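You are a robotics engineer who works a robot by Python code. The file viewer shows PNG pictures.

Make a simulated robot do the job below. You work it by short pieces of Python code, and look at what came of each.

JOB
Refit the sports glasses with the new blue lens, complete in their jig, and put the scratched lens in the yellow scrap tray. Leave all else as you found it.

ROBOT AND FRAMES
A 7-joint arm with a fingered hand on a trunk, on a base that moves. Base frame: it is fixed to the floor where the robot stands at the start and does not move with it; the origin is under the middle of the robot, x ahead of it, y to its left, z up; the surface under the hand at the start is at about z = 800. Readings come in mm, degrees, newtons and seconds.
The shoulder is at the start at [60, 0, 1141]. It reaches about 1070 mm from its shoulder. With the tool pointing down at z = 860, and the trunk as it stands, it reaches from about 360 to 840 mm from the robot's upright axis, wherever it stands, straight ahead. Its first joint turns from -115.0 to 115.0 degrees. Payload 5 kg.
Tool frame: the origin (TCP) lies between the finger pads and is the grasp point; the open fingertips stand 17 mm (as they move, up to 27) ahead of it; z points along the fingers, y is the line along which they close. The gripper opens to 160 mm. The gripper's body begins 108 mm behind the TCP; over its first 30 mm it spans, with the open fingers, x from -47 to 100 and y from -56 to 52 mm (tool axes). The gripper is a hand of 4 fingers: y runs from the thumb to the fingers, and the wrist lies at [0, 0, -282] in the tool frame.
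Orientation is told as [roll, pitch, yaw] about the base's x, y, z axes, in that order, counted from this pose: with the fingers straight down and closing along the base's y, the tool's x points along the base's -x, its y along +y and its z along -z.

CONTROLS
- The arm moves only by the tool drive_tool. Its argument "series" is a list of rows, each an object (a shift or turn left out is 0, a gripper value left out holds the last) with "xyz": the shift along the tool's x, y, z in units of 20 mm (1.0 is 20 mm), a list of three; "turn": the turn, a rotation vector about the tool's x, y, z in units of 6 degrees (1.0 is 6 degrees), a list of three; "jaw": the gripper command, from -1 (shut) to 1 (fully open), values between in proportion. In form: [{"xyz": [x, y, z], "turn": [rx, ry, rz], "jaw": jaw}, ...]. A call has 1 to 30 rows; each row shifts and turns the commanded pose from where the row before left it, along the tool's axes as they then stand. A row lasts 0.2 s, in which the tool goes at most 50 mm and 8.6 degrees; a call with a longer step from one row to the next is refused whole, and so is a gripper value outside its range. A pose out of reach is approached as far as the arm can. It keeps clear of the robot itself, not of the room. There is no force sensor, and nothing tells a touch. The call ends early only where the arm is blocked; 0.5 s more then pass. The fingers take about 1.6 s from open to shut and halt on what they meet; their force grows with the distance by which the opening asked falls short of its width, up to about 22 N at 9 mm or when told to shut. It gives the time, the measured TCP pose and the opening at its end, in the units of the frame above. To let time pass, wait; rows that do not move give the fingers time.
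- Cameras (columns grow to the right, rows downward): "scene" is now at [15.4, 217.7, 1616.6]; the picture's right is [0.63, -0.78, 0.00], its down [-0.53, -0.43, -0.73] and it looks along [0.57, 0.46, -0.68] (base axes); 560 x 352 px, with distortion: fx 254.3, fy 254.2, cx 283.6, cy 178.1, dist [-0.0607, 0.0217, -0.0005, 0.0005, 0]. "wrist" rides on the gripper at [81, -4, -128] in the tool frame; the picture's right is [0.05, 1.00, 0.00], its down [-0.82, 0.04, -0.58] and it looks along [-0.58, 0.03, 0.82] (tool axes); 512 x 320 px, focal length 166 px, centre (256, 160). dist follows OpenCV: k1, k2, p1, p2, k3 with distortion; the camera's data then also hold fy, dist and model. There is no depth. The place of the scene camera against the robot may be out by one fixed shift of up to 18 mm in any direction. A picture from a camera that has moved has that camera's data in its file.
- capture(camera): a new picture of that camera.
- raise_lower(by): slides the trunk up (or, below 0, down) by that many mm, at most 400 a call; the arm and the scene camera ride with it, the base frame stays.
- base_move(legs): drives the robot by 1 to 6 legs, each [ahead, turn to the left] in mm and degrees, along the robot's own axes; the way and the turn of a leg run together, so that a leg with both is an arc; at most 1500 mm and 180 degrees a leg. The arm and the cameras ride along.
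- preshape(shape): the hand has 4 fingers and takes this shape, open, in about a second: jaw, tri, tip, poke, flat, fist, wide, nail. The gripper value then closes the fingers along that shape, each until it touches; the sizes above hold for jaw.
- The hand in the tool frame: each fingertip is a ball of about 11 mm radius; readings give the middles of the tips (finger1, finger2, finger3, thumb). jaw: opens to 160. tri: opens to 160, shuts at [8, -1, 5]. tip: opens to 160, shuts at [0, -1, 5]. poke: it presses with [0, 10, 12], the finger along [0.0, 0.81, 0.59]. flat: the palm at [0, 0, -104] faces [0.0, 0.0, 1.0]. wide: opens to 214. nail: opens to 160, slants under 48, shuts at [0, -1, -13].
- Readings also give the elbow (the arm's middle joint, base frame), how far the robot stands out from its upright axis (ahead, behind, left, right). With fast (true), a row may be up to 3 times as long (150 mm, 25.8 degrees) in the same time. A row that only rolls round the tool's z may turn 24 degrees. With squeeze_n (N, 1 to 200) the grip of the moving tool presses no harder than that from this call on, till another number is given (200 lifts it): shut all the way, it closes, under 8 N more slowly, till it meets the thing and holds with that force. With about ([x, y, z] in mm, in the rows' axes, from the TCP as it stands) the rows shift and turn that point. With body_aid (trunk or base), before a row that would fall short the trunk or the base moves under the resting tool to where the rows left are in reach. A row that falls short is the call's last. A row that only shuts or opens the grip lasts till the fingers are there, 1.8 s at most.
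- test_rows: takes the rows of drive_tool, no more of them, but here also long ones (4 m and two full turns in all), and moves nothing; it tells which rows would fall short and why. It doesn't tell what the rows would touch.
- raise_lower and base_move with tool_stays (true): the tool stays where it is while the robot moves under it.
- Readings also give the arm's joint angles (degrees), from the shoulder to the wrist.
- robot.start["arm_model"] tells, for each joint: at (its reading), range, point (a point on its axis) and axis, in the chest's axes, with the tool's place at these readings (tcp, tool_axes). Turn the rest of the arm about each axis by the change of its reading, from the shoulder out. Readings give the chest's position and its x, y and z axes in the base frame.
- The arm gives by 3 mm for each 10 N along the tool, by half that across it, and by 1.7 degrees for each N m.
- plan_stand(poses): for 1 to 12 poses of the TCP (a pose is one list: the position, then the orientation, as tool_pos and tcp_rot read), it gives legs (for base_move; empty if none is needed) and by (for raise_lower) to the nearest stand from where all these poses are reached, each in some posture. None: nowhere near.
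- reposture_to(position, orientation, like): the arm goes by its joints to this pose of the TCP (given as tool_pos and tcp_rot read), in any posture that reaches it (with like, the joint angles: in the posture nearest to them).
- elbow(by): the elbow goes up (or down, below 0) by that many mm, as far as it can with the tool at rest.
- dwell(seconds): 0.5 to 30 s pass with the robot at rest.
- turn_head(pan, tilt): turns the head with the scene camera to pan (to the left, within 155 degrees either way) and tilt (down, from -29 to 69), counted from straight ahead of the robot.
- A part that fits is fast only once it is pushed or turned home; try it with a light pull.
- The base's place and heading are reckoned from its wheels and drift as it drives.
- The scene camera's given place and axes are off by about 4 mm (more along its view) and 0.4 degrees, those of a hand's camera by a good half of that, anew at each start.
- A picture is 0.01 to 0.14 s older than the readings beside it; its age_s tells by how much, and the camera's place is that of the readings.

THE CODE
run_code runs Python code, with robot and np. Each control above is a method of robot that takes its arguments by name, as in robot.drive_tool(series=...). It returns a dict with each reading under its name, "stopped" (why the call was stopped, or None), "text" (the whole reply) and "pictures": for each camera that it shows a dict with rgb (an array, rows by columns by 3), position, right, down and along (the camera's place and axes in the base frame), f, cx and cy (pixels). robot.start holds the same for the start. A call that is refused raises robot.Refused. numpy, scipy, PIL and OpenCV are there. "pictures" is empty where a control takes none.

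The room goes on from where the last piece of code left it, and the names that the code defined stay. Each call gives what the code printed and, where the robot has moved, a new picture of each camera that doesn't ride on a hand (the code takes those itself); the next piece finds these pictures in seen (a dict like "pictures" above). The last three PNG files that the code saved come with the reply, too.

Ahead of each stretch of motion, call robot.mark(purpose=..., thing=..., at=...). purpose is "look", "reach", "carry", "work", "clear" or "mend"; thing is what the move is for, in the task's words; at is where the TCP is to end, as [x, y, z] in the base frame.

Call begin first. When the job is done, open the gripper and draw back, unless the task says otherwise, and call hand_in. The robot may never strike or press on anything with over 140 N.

Request:
begin()

```text
The code runs in /workdir/runs/start0.
t: 0.0
tool_pos: [521.0, 136.3, 991.7]
tcp_rot: [0.0, 0.1, 0.0]
width: 159.7
shape: jaw
fingertips: [[30.2, 89.7, 7.6], [0.4, 89.7, 7.4], [-30.1, 89.6, 8.1], [-0.6, -91.5, 4.0]]
joint angles: [-1.7, 18.3, 17.1, 112.5, -22.6, 58.6, -83.3]
elbow: [217.8, 16.4, 1494.7]
trunk travel left (down, up): [-750.0, 240.0]
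robot x, y, heading: [-2.6, -1.5, 0.0]
stands out: [582.0, 302.0, 345.0, 345.0]
chest position: [0.8, -1.0, 1141.4]
chest axes: [[1.0, 0.0, 0.0], [0.0, 1.0, -0.0001], [0.0, 0.0001, 1.0]]
head pan, tilt: [39.0, 43.0]
at 0 s; pictures: scene
```

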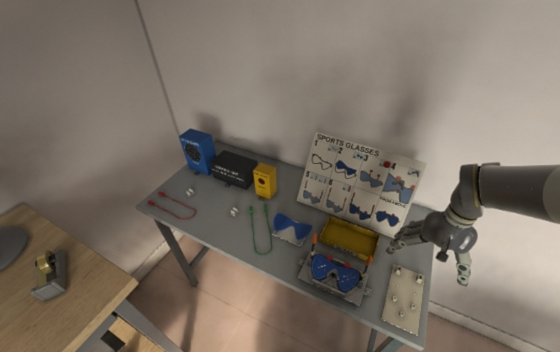

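```python
import numpy as np, cv2
from PIL import Image
print(robot.start.keys())
print({k:v for k,v in robot.start.items() if k not in('pictures',)})
s=robot.capture(camera='scene'); w=robot.capture(camera='wrist')
for r in (s,w):
    for k,p in r['pictures'].items():
        print(k,{a:(b if a!='rgb' else b.shape) for a,b in p.items()})
def up(img,f=3,name='a.png',box=None):
    if box is not None: img=img[box[1]:box[3],box[0]:box[2]]
    Image.fromarray(cv2.resize(img,None,fx=f,fy=f,interpolation=cv2.INTER_CUBIC)).save(name)
up(s['pictures']['scene']['rgb'],5,'s.png',(230,110,480,345))
up(w['pictures']['wrist']['rgb'],3,'w.png')
```

```text
dict_keys(['stopped', 'text', 't', 'tool_pos', 'tcp_rot', 'width', 'shape', 'fingertips', 'joint angles', 'elbow', 'trunk travel left (down, up)', 'robot x, y, heading', 'stands out', 'chest position', 'chest axes', 'head pan, tilt', 'pictures', 'arm_model'])
{'stopped': None, 'text': 't: 0.0\ntool_pos: [521.0, 136.3, 991.7]\ntcp_rot: [0.0, 0.1, 0.0]\nwidth: 159.7\nshape: jaw\nfingertips: [[30.2, 89.7, 7.6], [0.4, 89.7, 7.4], [-30.1, 89.6, 8.1], [-0.6, -91.5, 4.0]]\njoint angles: [-1.7, 18.3, 17.1, 112.5, -22.6, 58.6, -83.3]\nelbow: [217.8, 16.4, 1494.7]\ntrunk travel left (down, up): [-750.0, 240.0]\nrobot x, y, heading: [-2.6, -1.5, 0.0]\nstands out: [582.0, 302.0, 345.0, 345.0]\nchest position: [0.8, -1.0, 1141.4]\nchest axes: [[1.0, 0.0, 0.0], [0.0, 1.0, -0.0001], [0.0, 0.0001, 1.0]]\nhead pan, tilt: [39.0, 43.0]', 't': 0.0, 'tool_pos': [521.0, 136.3, 991.7], 'tcp_rot': [0.0, 0.1, 0.0], 'width': 159.7, 'shape': 'jaw', 'fingertips': [[30.2, 89.7, 7.6], [0.4, 89.7, 7.4], [-30.1, 89.6, 8.1], [-0.6, -91.5, 4.0]], 'joint angles': [-1.7, 18.3, 17.1, 112.5, -22.6, 58.6, -83.3], 'elbow': [217.8, 16.4, 1494.7], 'trunk travel left (down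, up)': [-750.0, 240.0], 'robot x, y, heading': [-2.6, -1.5, 0.0], 'stands out': [582.0, 302.0, 345.0, 345.0], 'chest position': [0.8, -1.0, 1141.4], 'chest axes': [[1.0, 0.0, 0.0], [0.0, 1.0, -0.0001], [0.0, 0.0001, 1.0]], 'head pan, tilt': [39.0, 43.0], 'arm_model': {'at': [-1.71, 18.34, 17.06, 112.51, -22.57, 58.57, -83.27], 'range': [[-112.0, 112.0], [-18.0, 155.0], [-147.0, 147.0], [2.0, 147.0], [-164.0, 164.0], [-164.0, 164.0], [-172.0, 172.0]], 'point': [[59.9, -0.1, -99.9], [59.9, -0.1, 0.1], [96.4, 1.0, 110.2], [217.1, 16.1, 355.4], [331.5, 58.1, 304.9], [521.1, 136.3, 133.5], [521.1, 136.3, 63.5]], 'axis': [[0.0, 0.0001, -1.0], [-0.0298, 0.9996, 0.0001], [0.3145, 0.0093, 0.9492], [-0.3069, 0.9473, 0.0924], [0.7095, 0.2924, -0.6412], [-0.1014, 0.86, -0.5001], [0.0, 0.0001, -1.0]], 'slides': [False, False, False, False, False, False, False], 'tcp': [521.1, 136.3, -148.3], 'tool_axes': [[-1.0, 0.0, 0.0], [0.0, 1.0, 0.0001], [0.0, 0.0001, -1.0]]}}
scene {'position': array([  15.4,  217.7, 1616.6]), 'right': array([ 0.629 , -0.7774,  0.    ]), 'down': array([-0.5301, -0.4289, -0.7314]), 'along': array([ 0.5687,  0.46  , -0.6819]), 'f': 254.3, 'cx': 283.6, 'cy': 178.1, 'fy': 254.2, 'dist': array([-0.0607,  0.0217, -0.0005,  0.0005,  0.    ]), 'model': 'radial', 'age_s': 0.124, 'rgb': (352, 560, 3)}
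wrist {'position': array([ 440.3,  132.7, 1120.5]), 'right': array([-5.210e-02,  9.987e-01,  6.000e-04]), 'down': array([0.8161, 0.0422, 0.5765]), 'along': array([ 0.5756,  0.0305, -0.8171]), 'f': 165.8, 'cx': 256.0, 'cy': 160.0, 'age_s': 0.136, 'rgb': (320, 512, 3)}
at 0 s; pictures: s.png, w.png
```

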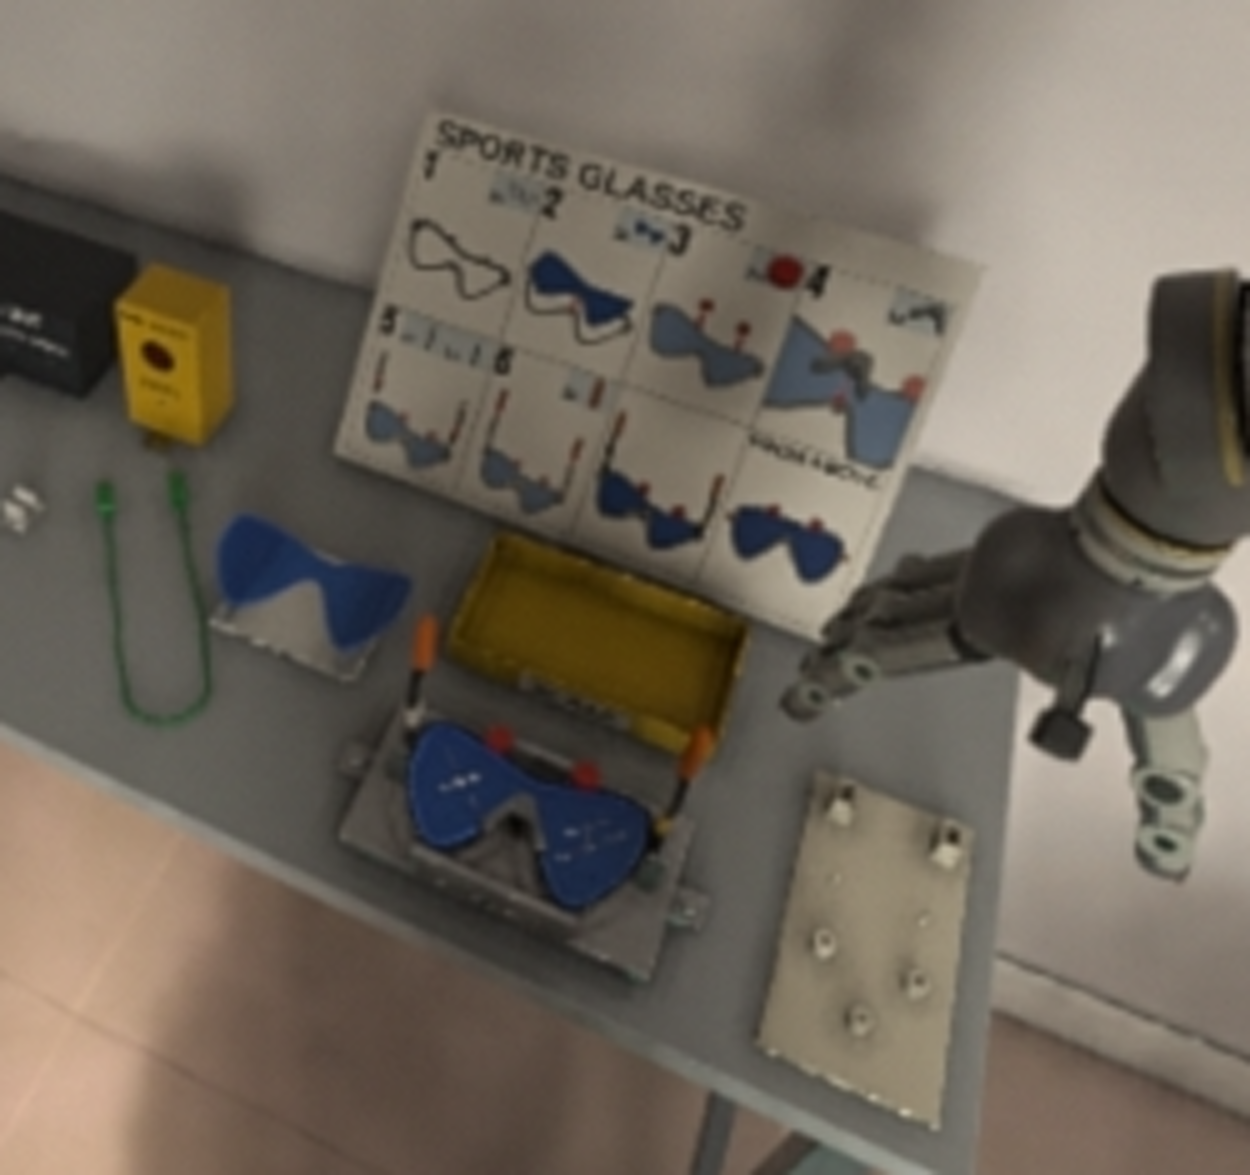

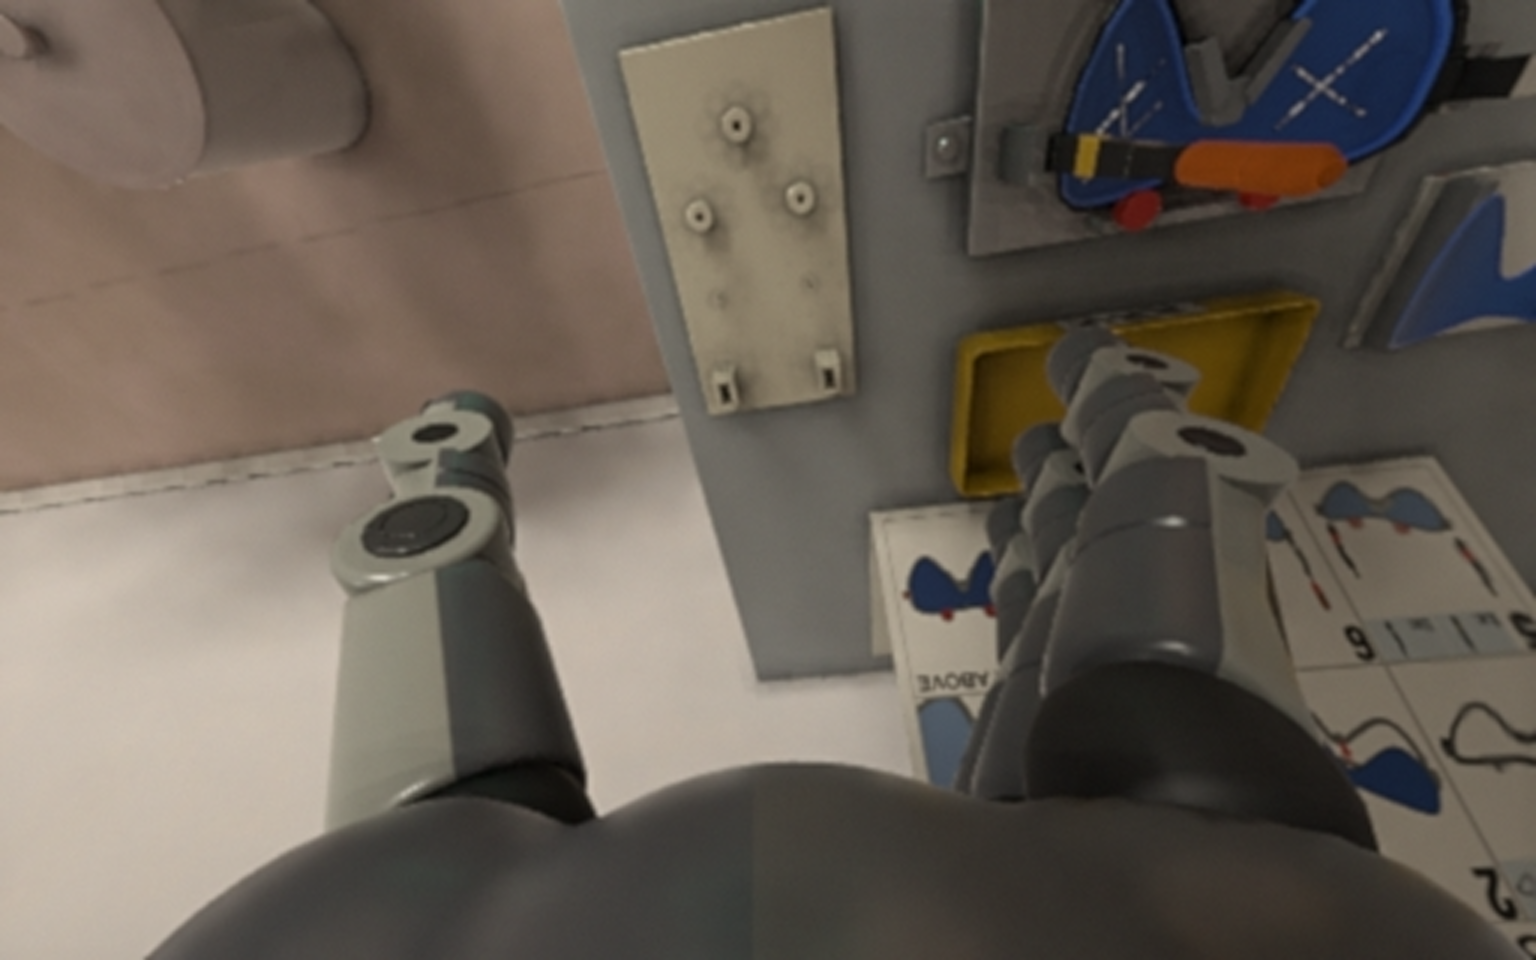

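```python
S0=s['pictures']['scene']; W0=w['pictures']['wrist']
def avg(cam,n=8):
    ims=[robot.capture(camera=cam)['pictures'][cam] for i in range(n)]
    a=np.mean([i['rgb'].astype(float) for i in ims],0)
    print('std',np.mean(np.std([i['rgb'].astype(float) for i in ims],0)))
    p=dict(ims[-1]); p['rgb']=np.clip(a+.5,0,255).astype(np.uint8); return p
S0=avg('scene'); W0=avg('wrist')
def ray(p,u,v):
    if 'dist' in p:
        K=np.array([[p['f'],0,p['cx']],[0,p.get('fy',p['f']),p['cy']],[0,0,1]])
        x,y=cv2.undistortPoints(np.array([[[u,v]]],float),K,np.array(p['dist']))[0,0]
    else:
        x,y=(u-p['cx'])/p['f'],(v-p['cy'])/p['f']
    d=np.array(p['along'])+x*np.array(p['right'])+y*np.array(p['down'])
    return np.array(p['position'],float),d/np.linalg.norm(d)
def onz(p,u,v,z):
    o,d=ray(p,u,v); return o+d*(z-o[2])/d[2]
def proj(p,X):
    X=np.atleast_2d(np.array(X,float))-p['position']
    c=np.stack([X@p['right'],X@p['down'],X@p['along']],1)
    x=c[:,0]/c[:,2]; y=c[:,1]/c[:,2]
    if 'dist' in p:
        k1,k2,p1,p2,k3=p['dist']; r2=x*x+y*y; g=1+k1*r2+k2*r2*r2+k3*r2**3
        x,y=x*g+2*p1*x*y+p2*(r2+2*x*x), y*g+p1*(r2+2*y*y)+2*p2*x*y
    return np.stack([p['cx']+p['f']*x,p['cy']+p.get('fy',p['f'])*y],1)
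def tri(obs):
    A=np.zeros((3,3));b=np.zeros(3);R=[]
    for p,u,v in obs:
        o,d=ray(p,u,v); M=np.eye(3)-np.outer(d,d);A+=M;b+=M@o;R.append((M,o))
    X=np.linalg.solve(A,b); return X,[round(float(np.linalg.norm(M@(X-o))),1) for M,o in R]
def zoom(p,box,f,name,gain=1.0,grid=10,rot=False,pts=None):
    img=p['rgb'][box[1]:box[3],box[0]:box[2]].astype(float)
    img=np.clip(255*(img/255*gain)**0.8,0,255).astype(np.uint8)
    im=cv2.resize(img,None,fx=f,fy=f,interpolation=cv2.INTER_LANCZOS4)
    if pts is not None:
        for u,v in pts:
            cv2.drawMarker(im,(int((u-box[0]+.5)*f),int((v-box[1]+.5)*f)),(0,255,0),cv2.MARKER_CROSS,12,1)
    if grid:
        for u in range(-(-box[0]//grid)*grid,box[2],grid):
            x=int((u-box[0]+.5)*f); cv2.line(im,(x,0),(x,8),(255,255,0),1); cv2.putText(im,str(u),(x-12,20),0,.4,(255,255,0),1)
        for v in range(-(-box[1]//grid)*grid,box[3],grid):
            y=int((v-box[1]+.5)*f); cv2.line(im,(0,y),(8,y),(255,255,0),1); cv2.putText(im,str(v),(10,y+4),0,.4,(255,255,0),1)
    if rot: im=im[::-1,::-1]
    Image.fromarray(np.ascontiguousarray(im)).save(name)
zoom(S0,(290,125,435,245),10,'a.png',1.3)
zoom(S0,(265,205,435,340),9,'b.png',1.4)
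zoom(W0,(300,0,512,130),7,'c.png',1.6)
```

```text
std 0.7126091517378795
std 7.231602595845774
at 0 s; pictures: a.png, b.png, c.png
```

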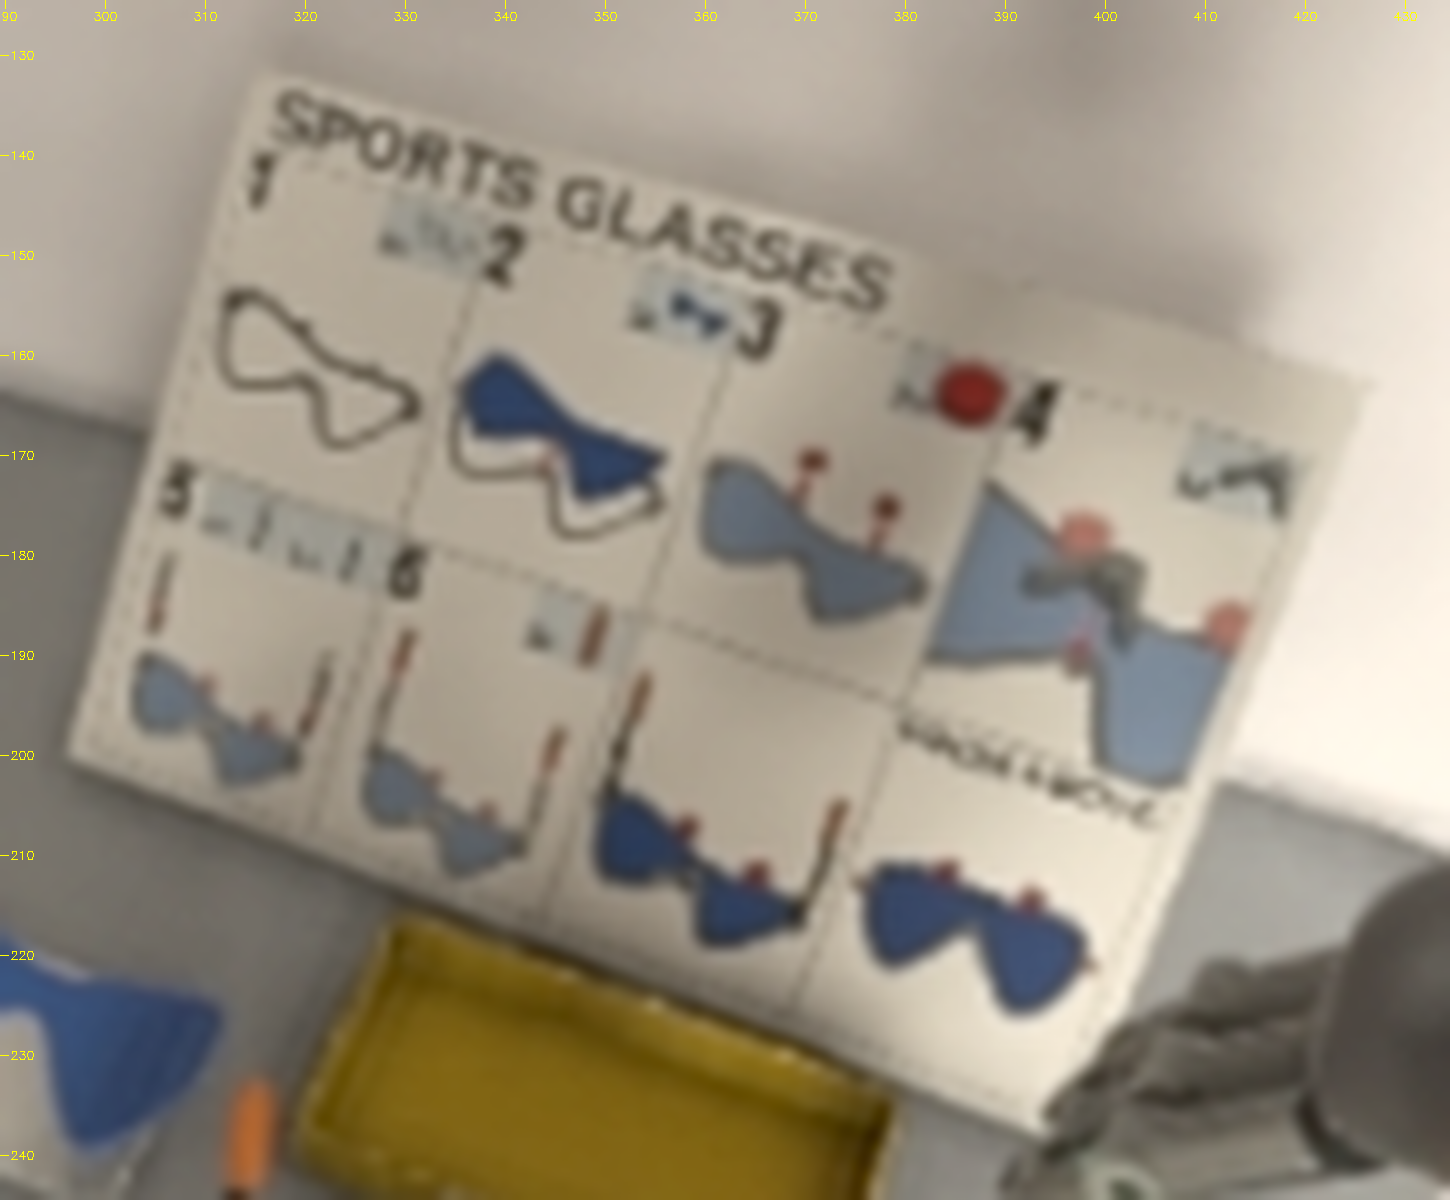

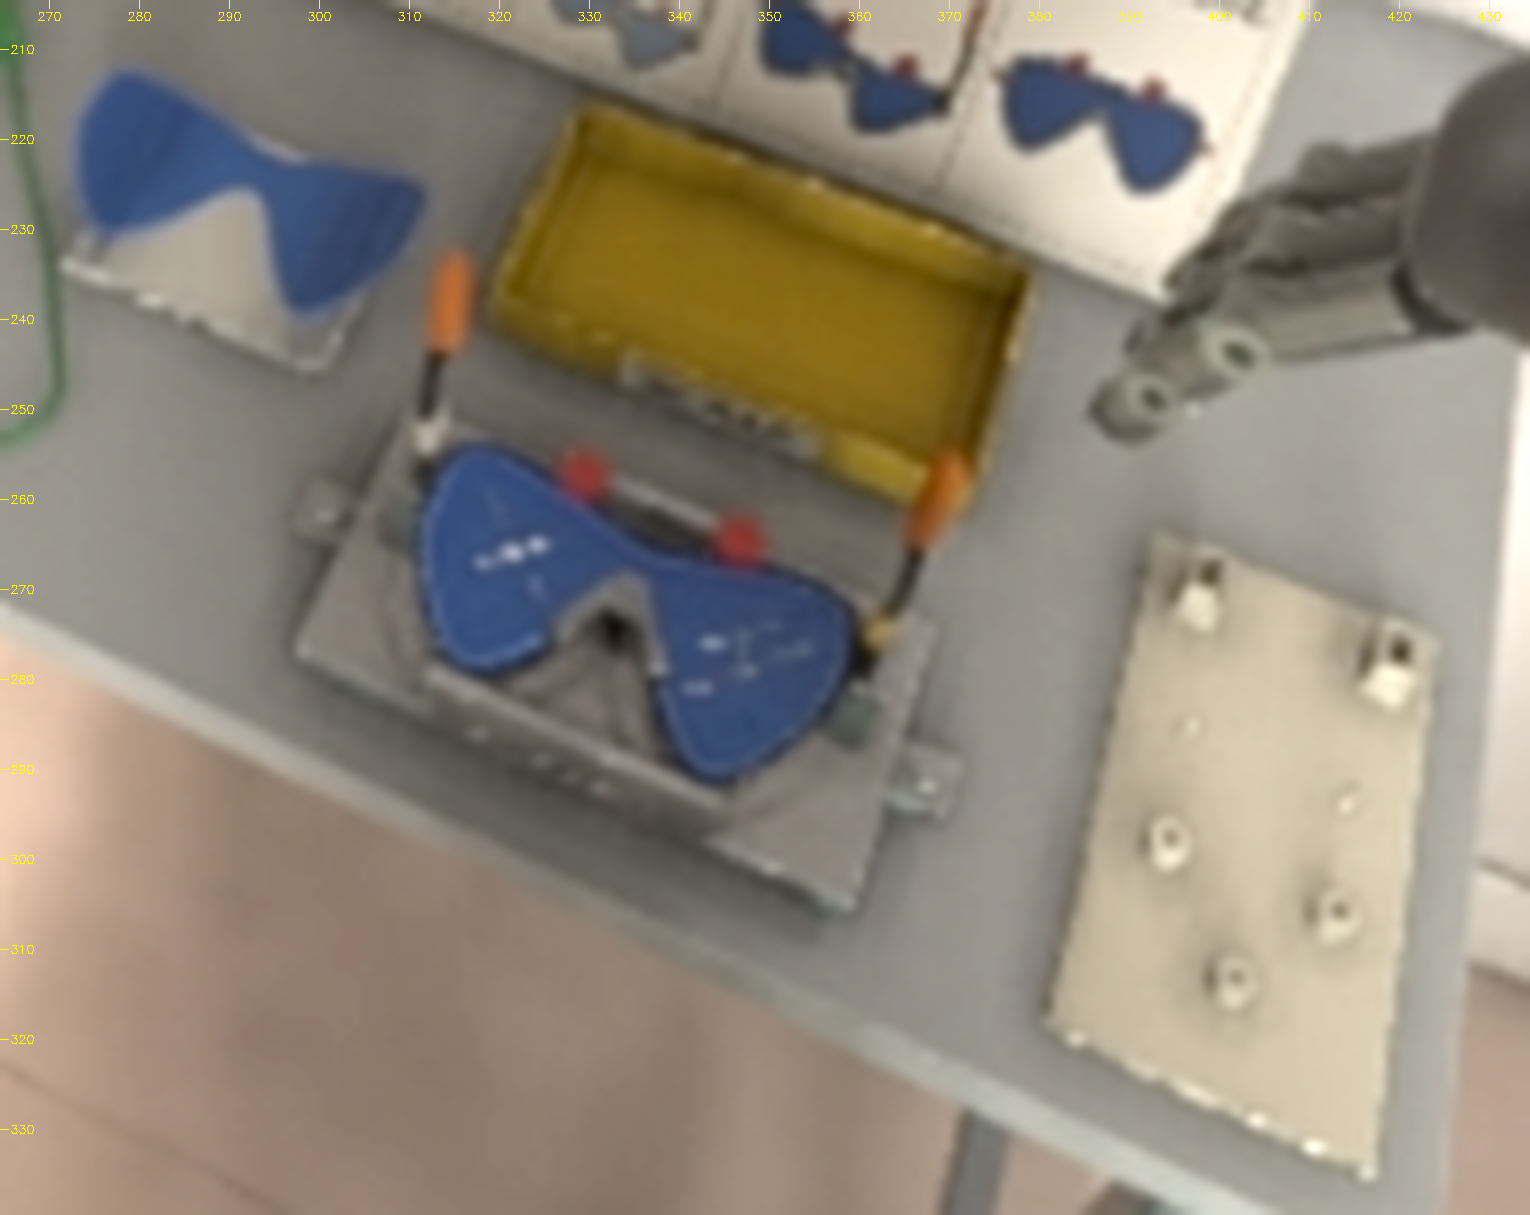

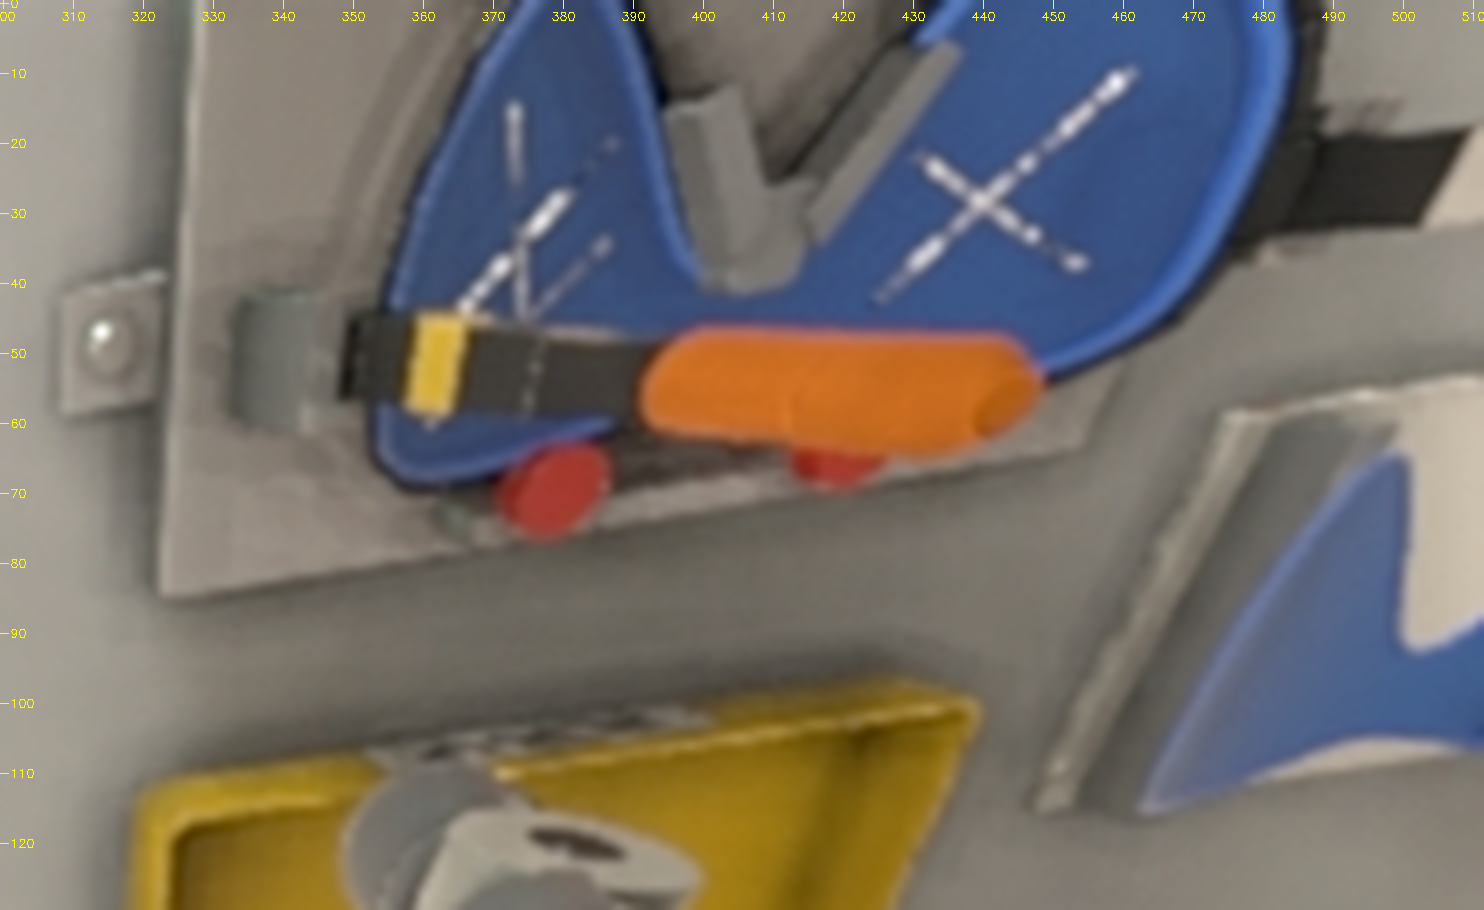

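```python
W0=avg('wrist',24)
F={'rack NR':((417.2,335),(206.7,16.5)),'rack NL':((380.7,318.3),(276.7,2.5)),'rack FL':((392.5,263.7),(284.7,130.5)),'rack FR':((424.3,275.3),(236,137.5)),
'sockA':((401.7,313.2),(245,41.3)),'sockL':((394.5,297.7),(266.3,65.6)),'sockR':((413.3,305.7),(232.8,71.7)),
'rectL':((398.9,268.1),(275.7,124.8)),'rectR':((419.9,276.7),(241.3,130.5)),
'pinR':((346.8,264.5),(379,69.5)),'pinL':((329.5,257),(419.5,63)),'topR':((370.3,256.2),(443.5,58)),'band':((362,274.5),(362,51.5)),
'screw':((367.4,291.7),(314.5,48.5)),'jigFR':((368.5,274),(322.5,84.5)),'nose':((334.3,268.7),(406,40)),'trayNR':((371.5,260.5),(322,117)),'trayNL':((319.5,237.5),(439,100.5)),'newlens':((311.5,226),(463,115))}
for k,(a,b) in F.items():
    X,e=tri([(S0,*a),(W0,*b)]); print(k,X.round(1),e)
zoom(W0,(190,0,310,150),8,'a.png',1.3)
zoom(W0,(280,140,512,320),6,'b.png',1.5,rot=True,grid=0)
```

```text
std 4.667841575553854
rack NR [413.7  57.9 815.1] [4.3, 4.3]
rack NL [393.4 156.5 813.7] [2.2, 2.2]
rack FL [576. 196. 825.] [0.4, 0.4]
rack FR [579.2 102.7 855.7] [1.7, 1.7]
sockA [438.7 114.5 826.8] [2.5, 2.5]
sockL [467.  148.5 831.2] [1.5, 1.5]
sockR [478.1  96.  832. ] [2.9, 2.9]
rectL [554.1 173.6 852.5] [1.1, 1.1]
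rectR [563.5 112.6 859.1] [1.5, 1.5]
pinR [463.  313.8 848. ] [1.0, 1.0]
pinL [453.  373.1 842.7] [2.0, 2.0]
topR [442.  257.8 991.5] [0.1, 0.1]
band [441.5 257.7 886.5] [0.7, 0.7]
screw [442.  222.  813.9] [1.0, 1.0]
jigFR [489.9 244.4 827.8] [0.0, 0.0]
nose [427.4 338.6 841.7] [1.8, 1.8]
trayNR [543.7 258.8 826.1] [1.3, 1.3]
trayNL [503.7 445.7 834.4] [0.5, 0.5]
newlens [523.  494.7 842.4] [0.0, 0.0]
at 0 s; pictures: a.png, b.png
```

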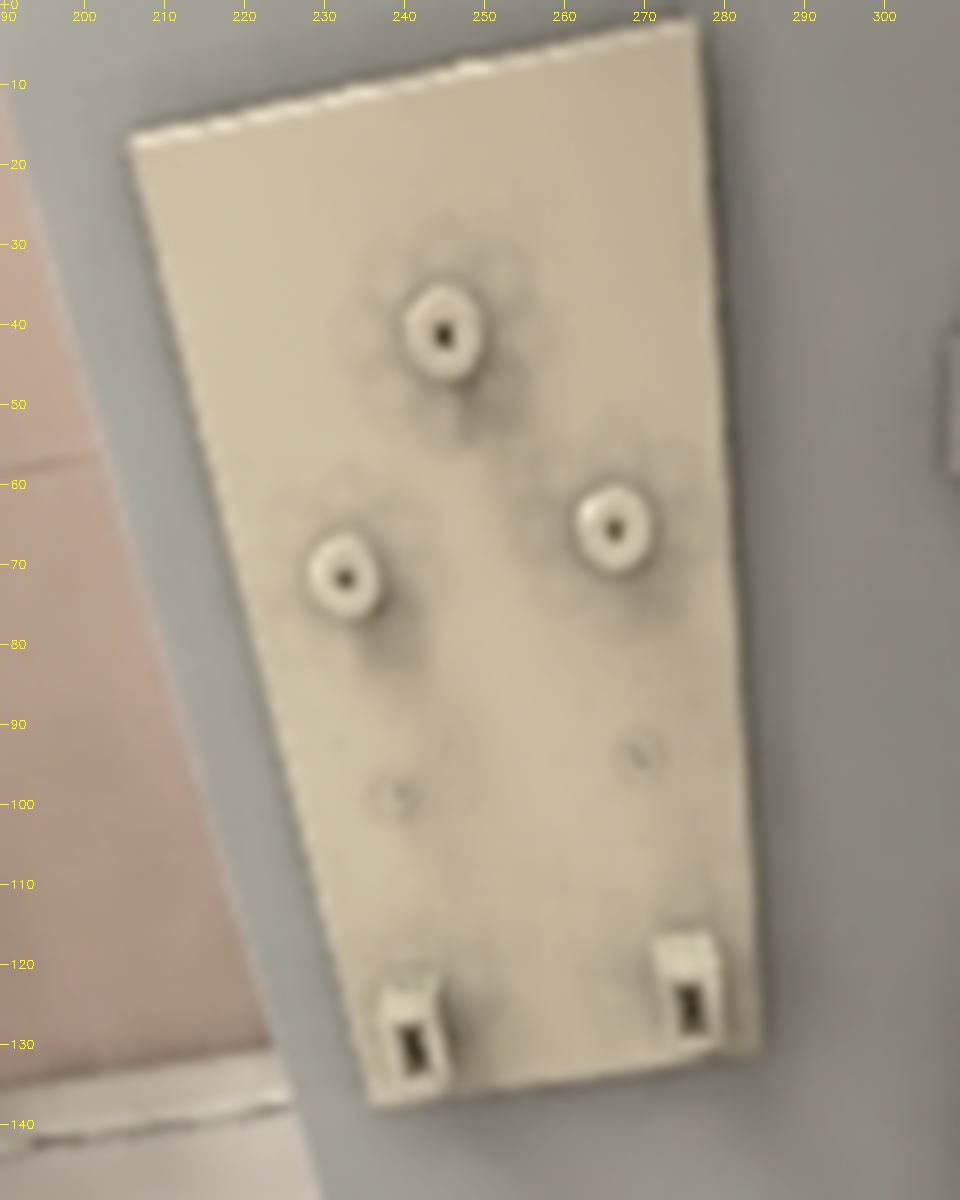

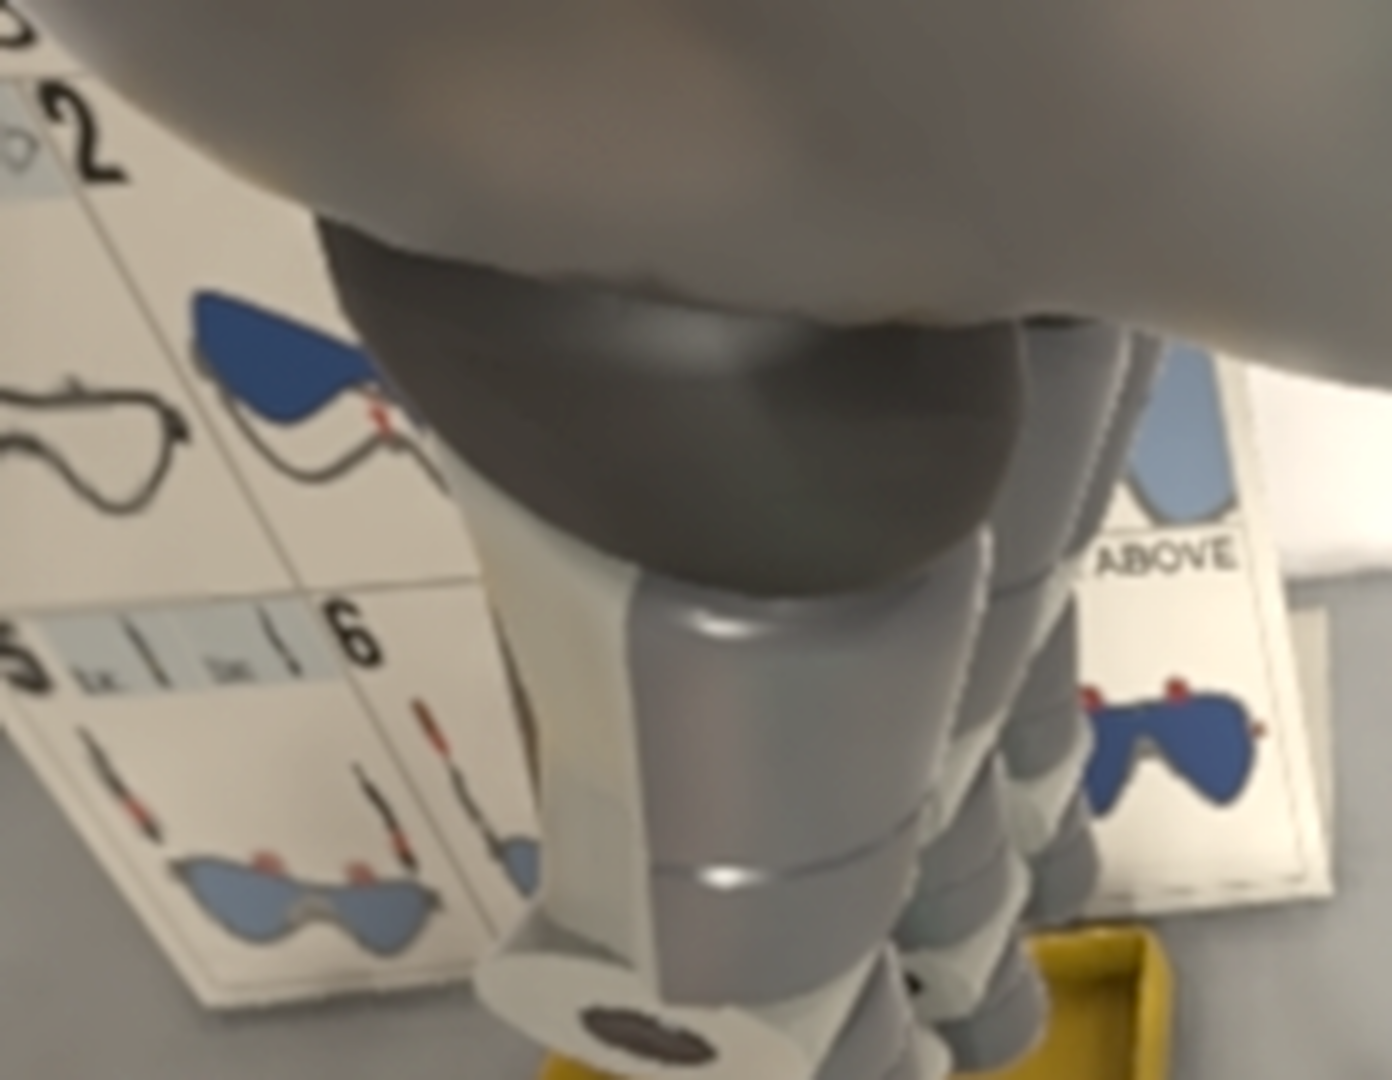

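```python
from scipy.spatial.transform import Rotation as Rot, Slerp
R0=np.diag([-1.,1,-1])
def RR(rpy): return Rot.from_euler('xyz',rpy,degrees=True).as_matrix()@R0
def rpy(R): return Rot.from_matrix(R@R0).as_euler('xyz',degrees=True)
CMD={'p':np.array(robot.start['tool_pos'],float),'R':RR(robot.start['tcp_rot']),'jaw':1.0}
LAST={}
def show(r):
    LAST.update(r)
    print('t',r['t'],'pos',r['tool_pos'],'rot',r['tcp_rot'],'w',r['width'],'stop',r['stopped'],'| cmd',CMD['p'].round(1),rpy(CMD['R']).round(1))
    print('  tips',r['fingertips'],'q',r['joint angles'],'chest',r['chest position'])
def mkrows(wps,step=40,ang=7.5,p0=None,Rs=None,j0=None):
    # wps: list of (pos,R or None,jaw or None[,step])
    p=CMD['p'].copy() if p0 is None else np.array(p0,float); R=CMD['R'].copy() if Rs is None else Rs; j=CMD['jaw'] if j0 is None else j0
    rows=[]
    for wp in wps:
        q=np.array(wp[0],float); Q=R if wp[1] is None else wp[1]; jj=j if wp[2] is None else wp[2]
        st=wp[3] if len(wp)>3 else step
        rv=Rot.from_matrix(R.T@Q).as_rotvec()
        n=int(max(1,np.ceil(np.linalg.norm(q-p)/st-1e-6),np.ceil(np.degrees(np.linalg.norm(rv))/ang-1e-6)))
        d=(q-p)/n; Rc=R
        for i in range(n):
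            row={'xyz':[float(a) for a in Rc.T@d/20],'turn':[float(a) for a in np.degrees(rv)/n/6]}
            if jj!=j: row['jaw']=float(j+(jj-j)*(i+1)/n)
            rows.append(row); Rc=Rc@Rot.from_rotvec(rv/n).as_matrix()
        p,R,j=q,Q,jj
    return rows,p,R,j
def go(wps,step=40,ang=7.5,**kw):
    rows,p,R,j=mkrows(wps,step,ang)
    assert len(rows)<=30,len(rows)
    r=robot.drive_tool(series=rows,**kw)
    CMD.update(p=p,R=R,jaw=j); show(r); return r
V={}
def snap(name,n=20):
    r=robot.capture(camera='wrist'); p=avg('wrist',n)
    p['tp']=np.array(r['tool_pos']); p['tR']=RR(r['tcp_rot']); p['tips']=np.array(r['fingertips']); V[name]=p; return p
W0['tp']=np.array(robot.start['tool_pos']);W0['tR']=RR(robot.start['tcp_rot']);V['w0']=W0
robot.mark(purpose='reach',thing='sports glasses in their jig',at=[450,342,1035])
r=go([((505,175,1035),RR([0,0,3]),None),((450,342,1035),RR([0,0,11]),None)])
p=snap('w1'); S1=avg('scene',4)
zoom(p,(0,0,512,320),3,'a.png',1.4,grid=20)
zoom(p,(185,10,335,130),10,'b.png',1.6)
zoom(S1,(270,90,450,300),6,'c.png',1.3)
```

```text
t 1.9 pos [452.0, 341.3, 1033.4] rot [0.0, 0.0, 10.8] w 159.7 stop None | cmd [ 450.  342. 1035.] [ 0.  0. 11.]
  tips [[30.2, 90.3, 6.3], [0.7, 89.9, 6.3], [-30.3, 89.8, 5.2], [-0.6, -91.5, 4.0]] q [-20.1, 21.3, 25.5, 102.6, -29.4, 68.5, -70.0] chest [0.7, -1.2, 1141.4]
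std 5.006264876683018
Traceback (most recent call last):
  File "code4", line 40, in <module>
    p=snap('w1'); S1=avg('scene',4)
  File "code4", line 36, in snap
    p['tp']=np.array(r['tool_pos']); p['tR']=RR(r['tcp_rot']); p['tips']=np.array(r['fingertips']); V[name]=p; return p
                     ~^^^^^^^^^^^^
KeyError: 'tool_pos'
at 2 s; pictures: scene
```

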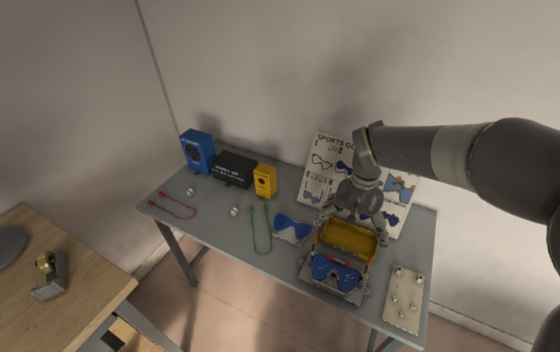

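```python
r=robot.capture(camera='wrist'); print(r.keys(), r['text'])
def snap(name,n=20):
    p=avg('wrist',n)
    p['tp']=np.array(LAST['tool_pos']); p['tR']=RR(LAST['tcp_rot']); p['tips']=np.array(LAST['fingertips']); p['cp']=CMD['p'].copy(); p['cR']=CMD['R'].copy(); V[name]=p
    print(name,'cam',p['position'],'in tool',(p['tR'].T@(p['position']-p['tp'])).round(1))
    return p
p=snap('w1',30); S1=avg('scene',4)
print(W0['tR'].T@(W0['position']-W0['tp']))
zoom(p,(0,0,512,320),3,'a.png',1.4,grid=20)
zoom(p,(185,10,335,130),10,'b.png',1.6)
zoom(S1,(270,90,450,300),6,'c.png',1.3)
```

```text
dict_keys(['stopped', 'text', 'taken', 'pictures']) taken
std 4.8745472036293656
w1 cam [ 374.5  321.7 1160.7] in tool [  79.8   -4.7 -127.3]
std 0.6226750634795748
[  80.92467538   -3.6        -128.65895583]
at 2 s; pictures: a.png, b.png, c.png
```

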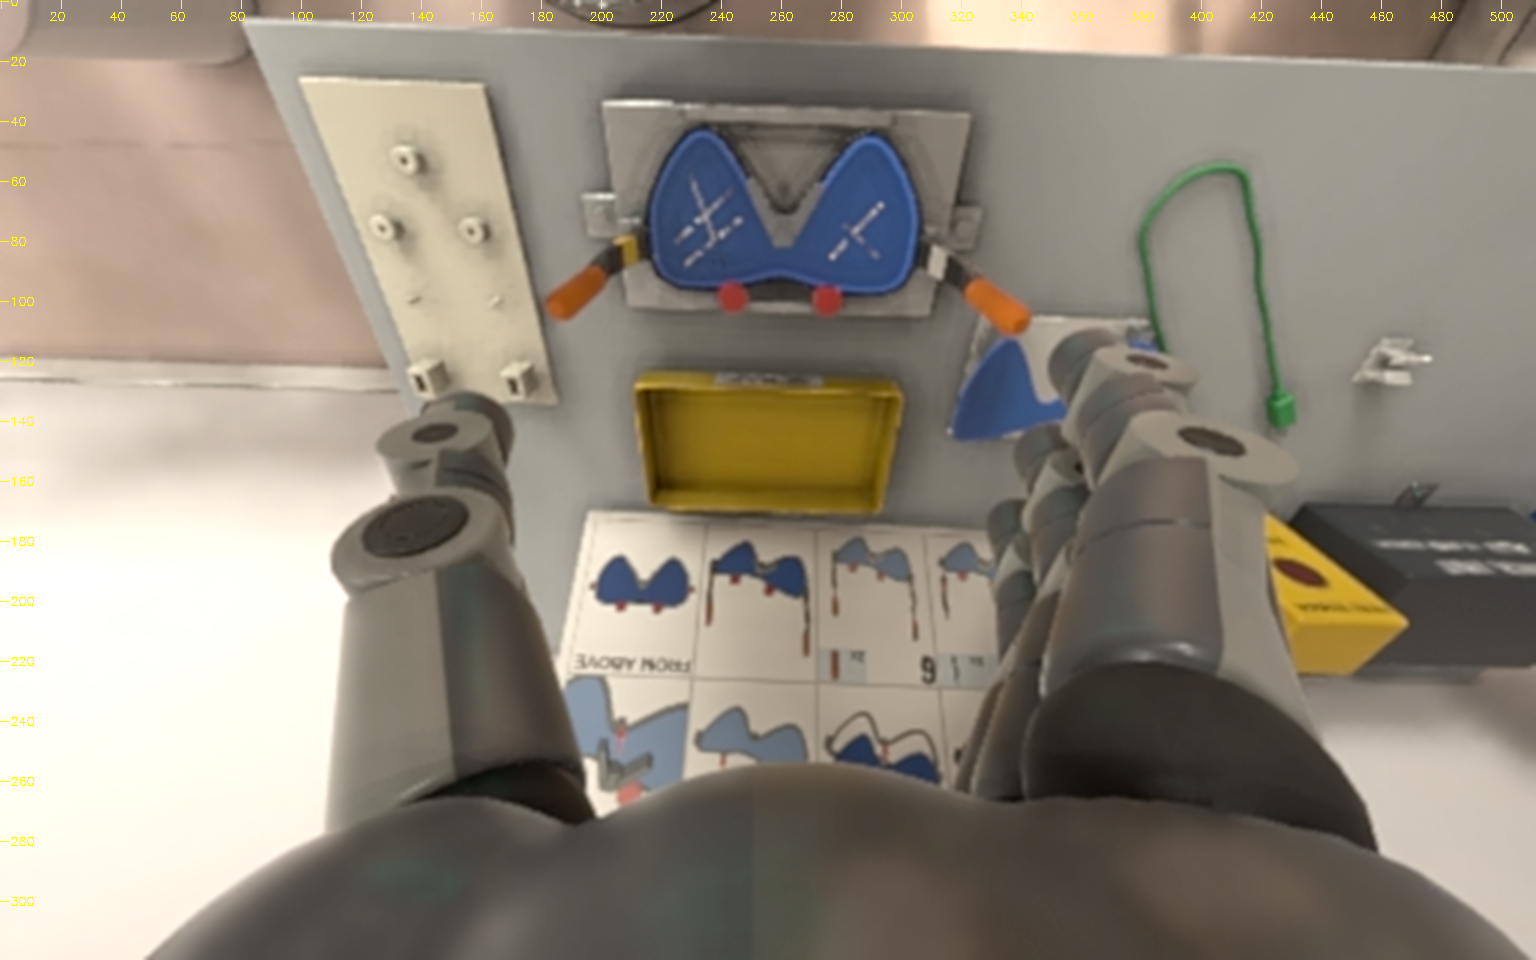

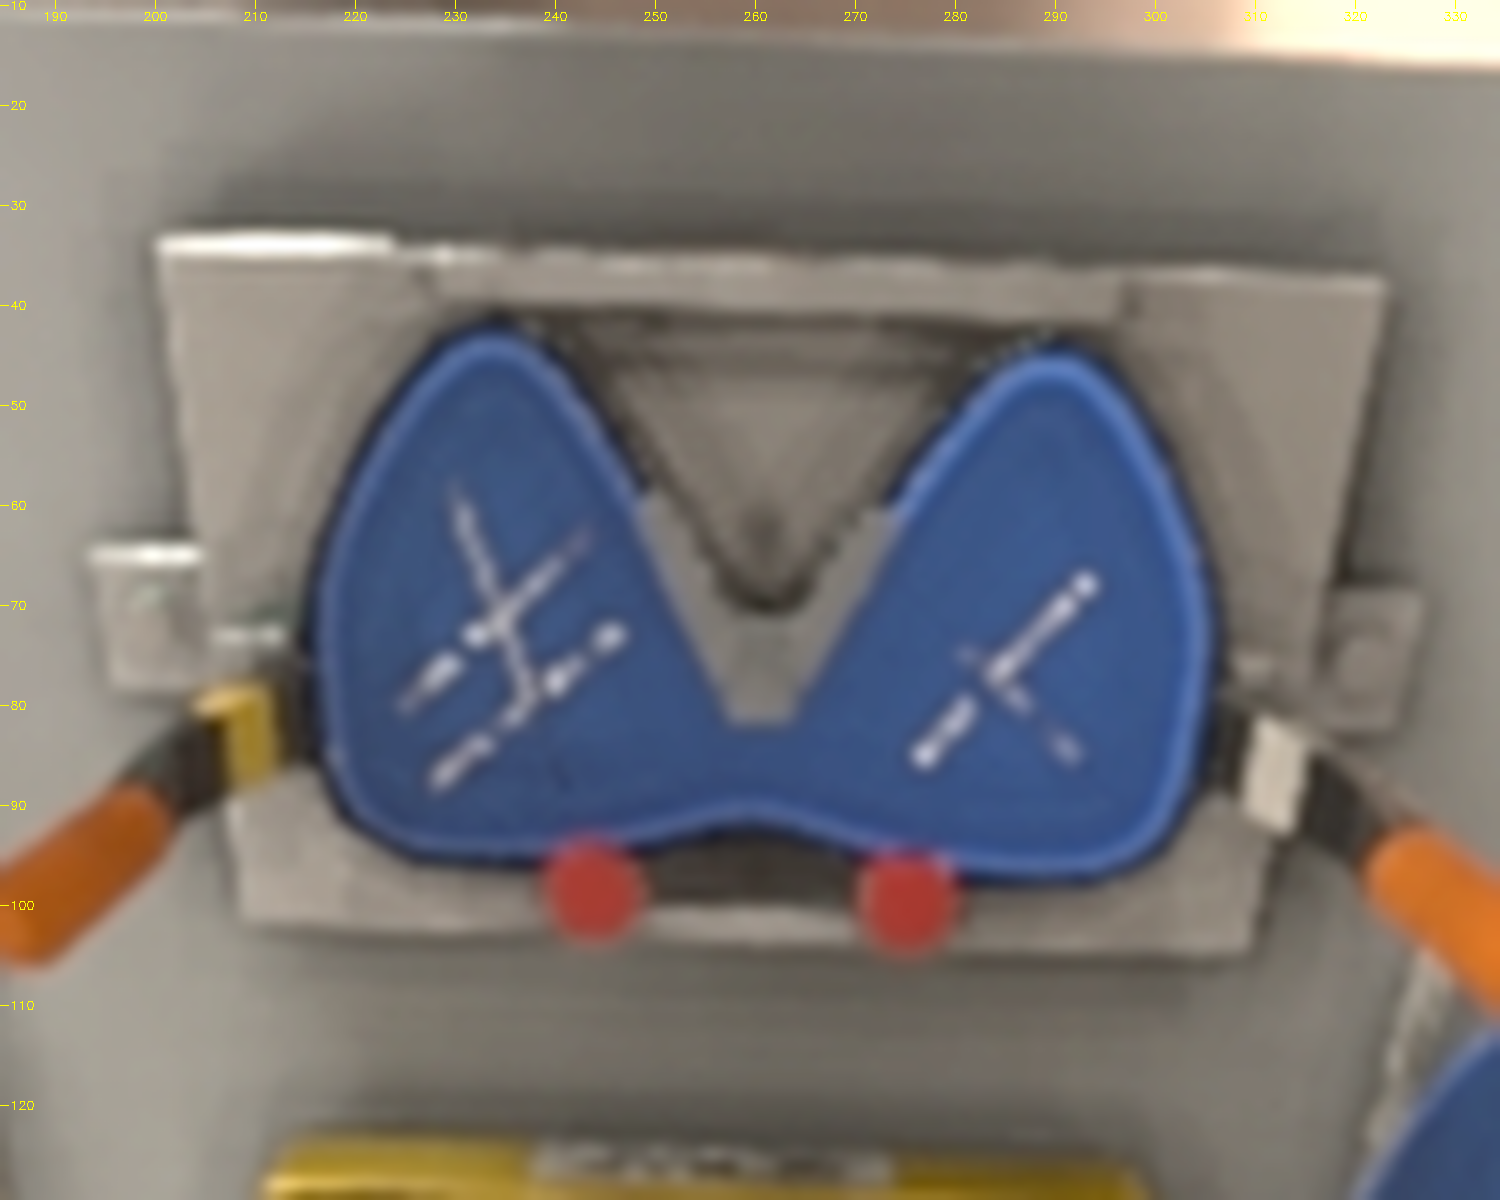

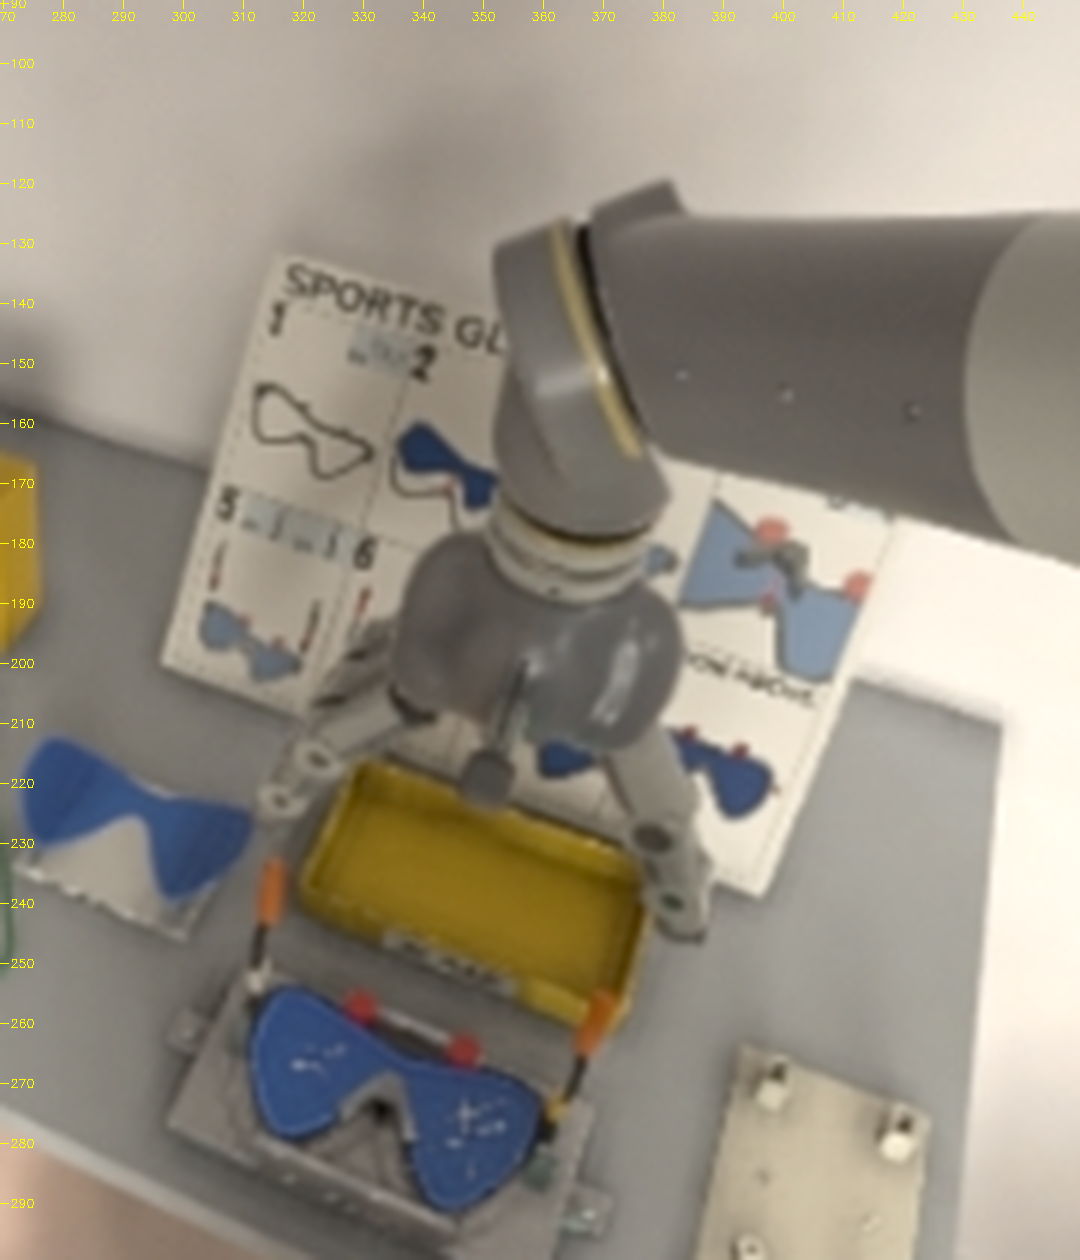

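```python
w0=V['w0'];w1=V['w1']
zoom(w1,(90,15,200,145),9,'a.png',1.2)
zoom(w1,(175,160,335,275),9,'b.png',1.3,rot=True,grid=0)
zoom(w0,(340,0,450,85),13,'c.png',2.0,grid=5)
for p in (w0,w1):
    Rc=np.stack([p['right'],p['down'],p['along']],1); print((p['tR'].T@Rc).round(4))
```

```text
[[ 5.210e-02 -8.151e-01 -5.770e-01]
 [ 9.987e-01  4.220e-02  3.050e-02]
 [-5.000e-04 -5.779e-01  8.161e-01]]
[[ 5.290e-02 -8.149e-01 -5.773e-01]
 [ 9.986e-01  4.270e-02  3.120e-02]
 [-7.000e-04 -5.781e-01  8.160e-01]]
at 2 s; pictures: a.png, b.png, c.png
```

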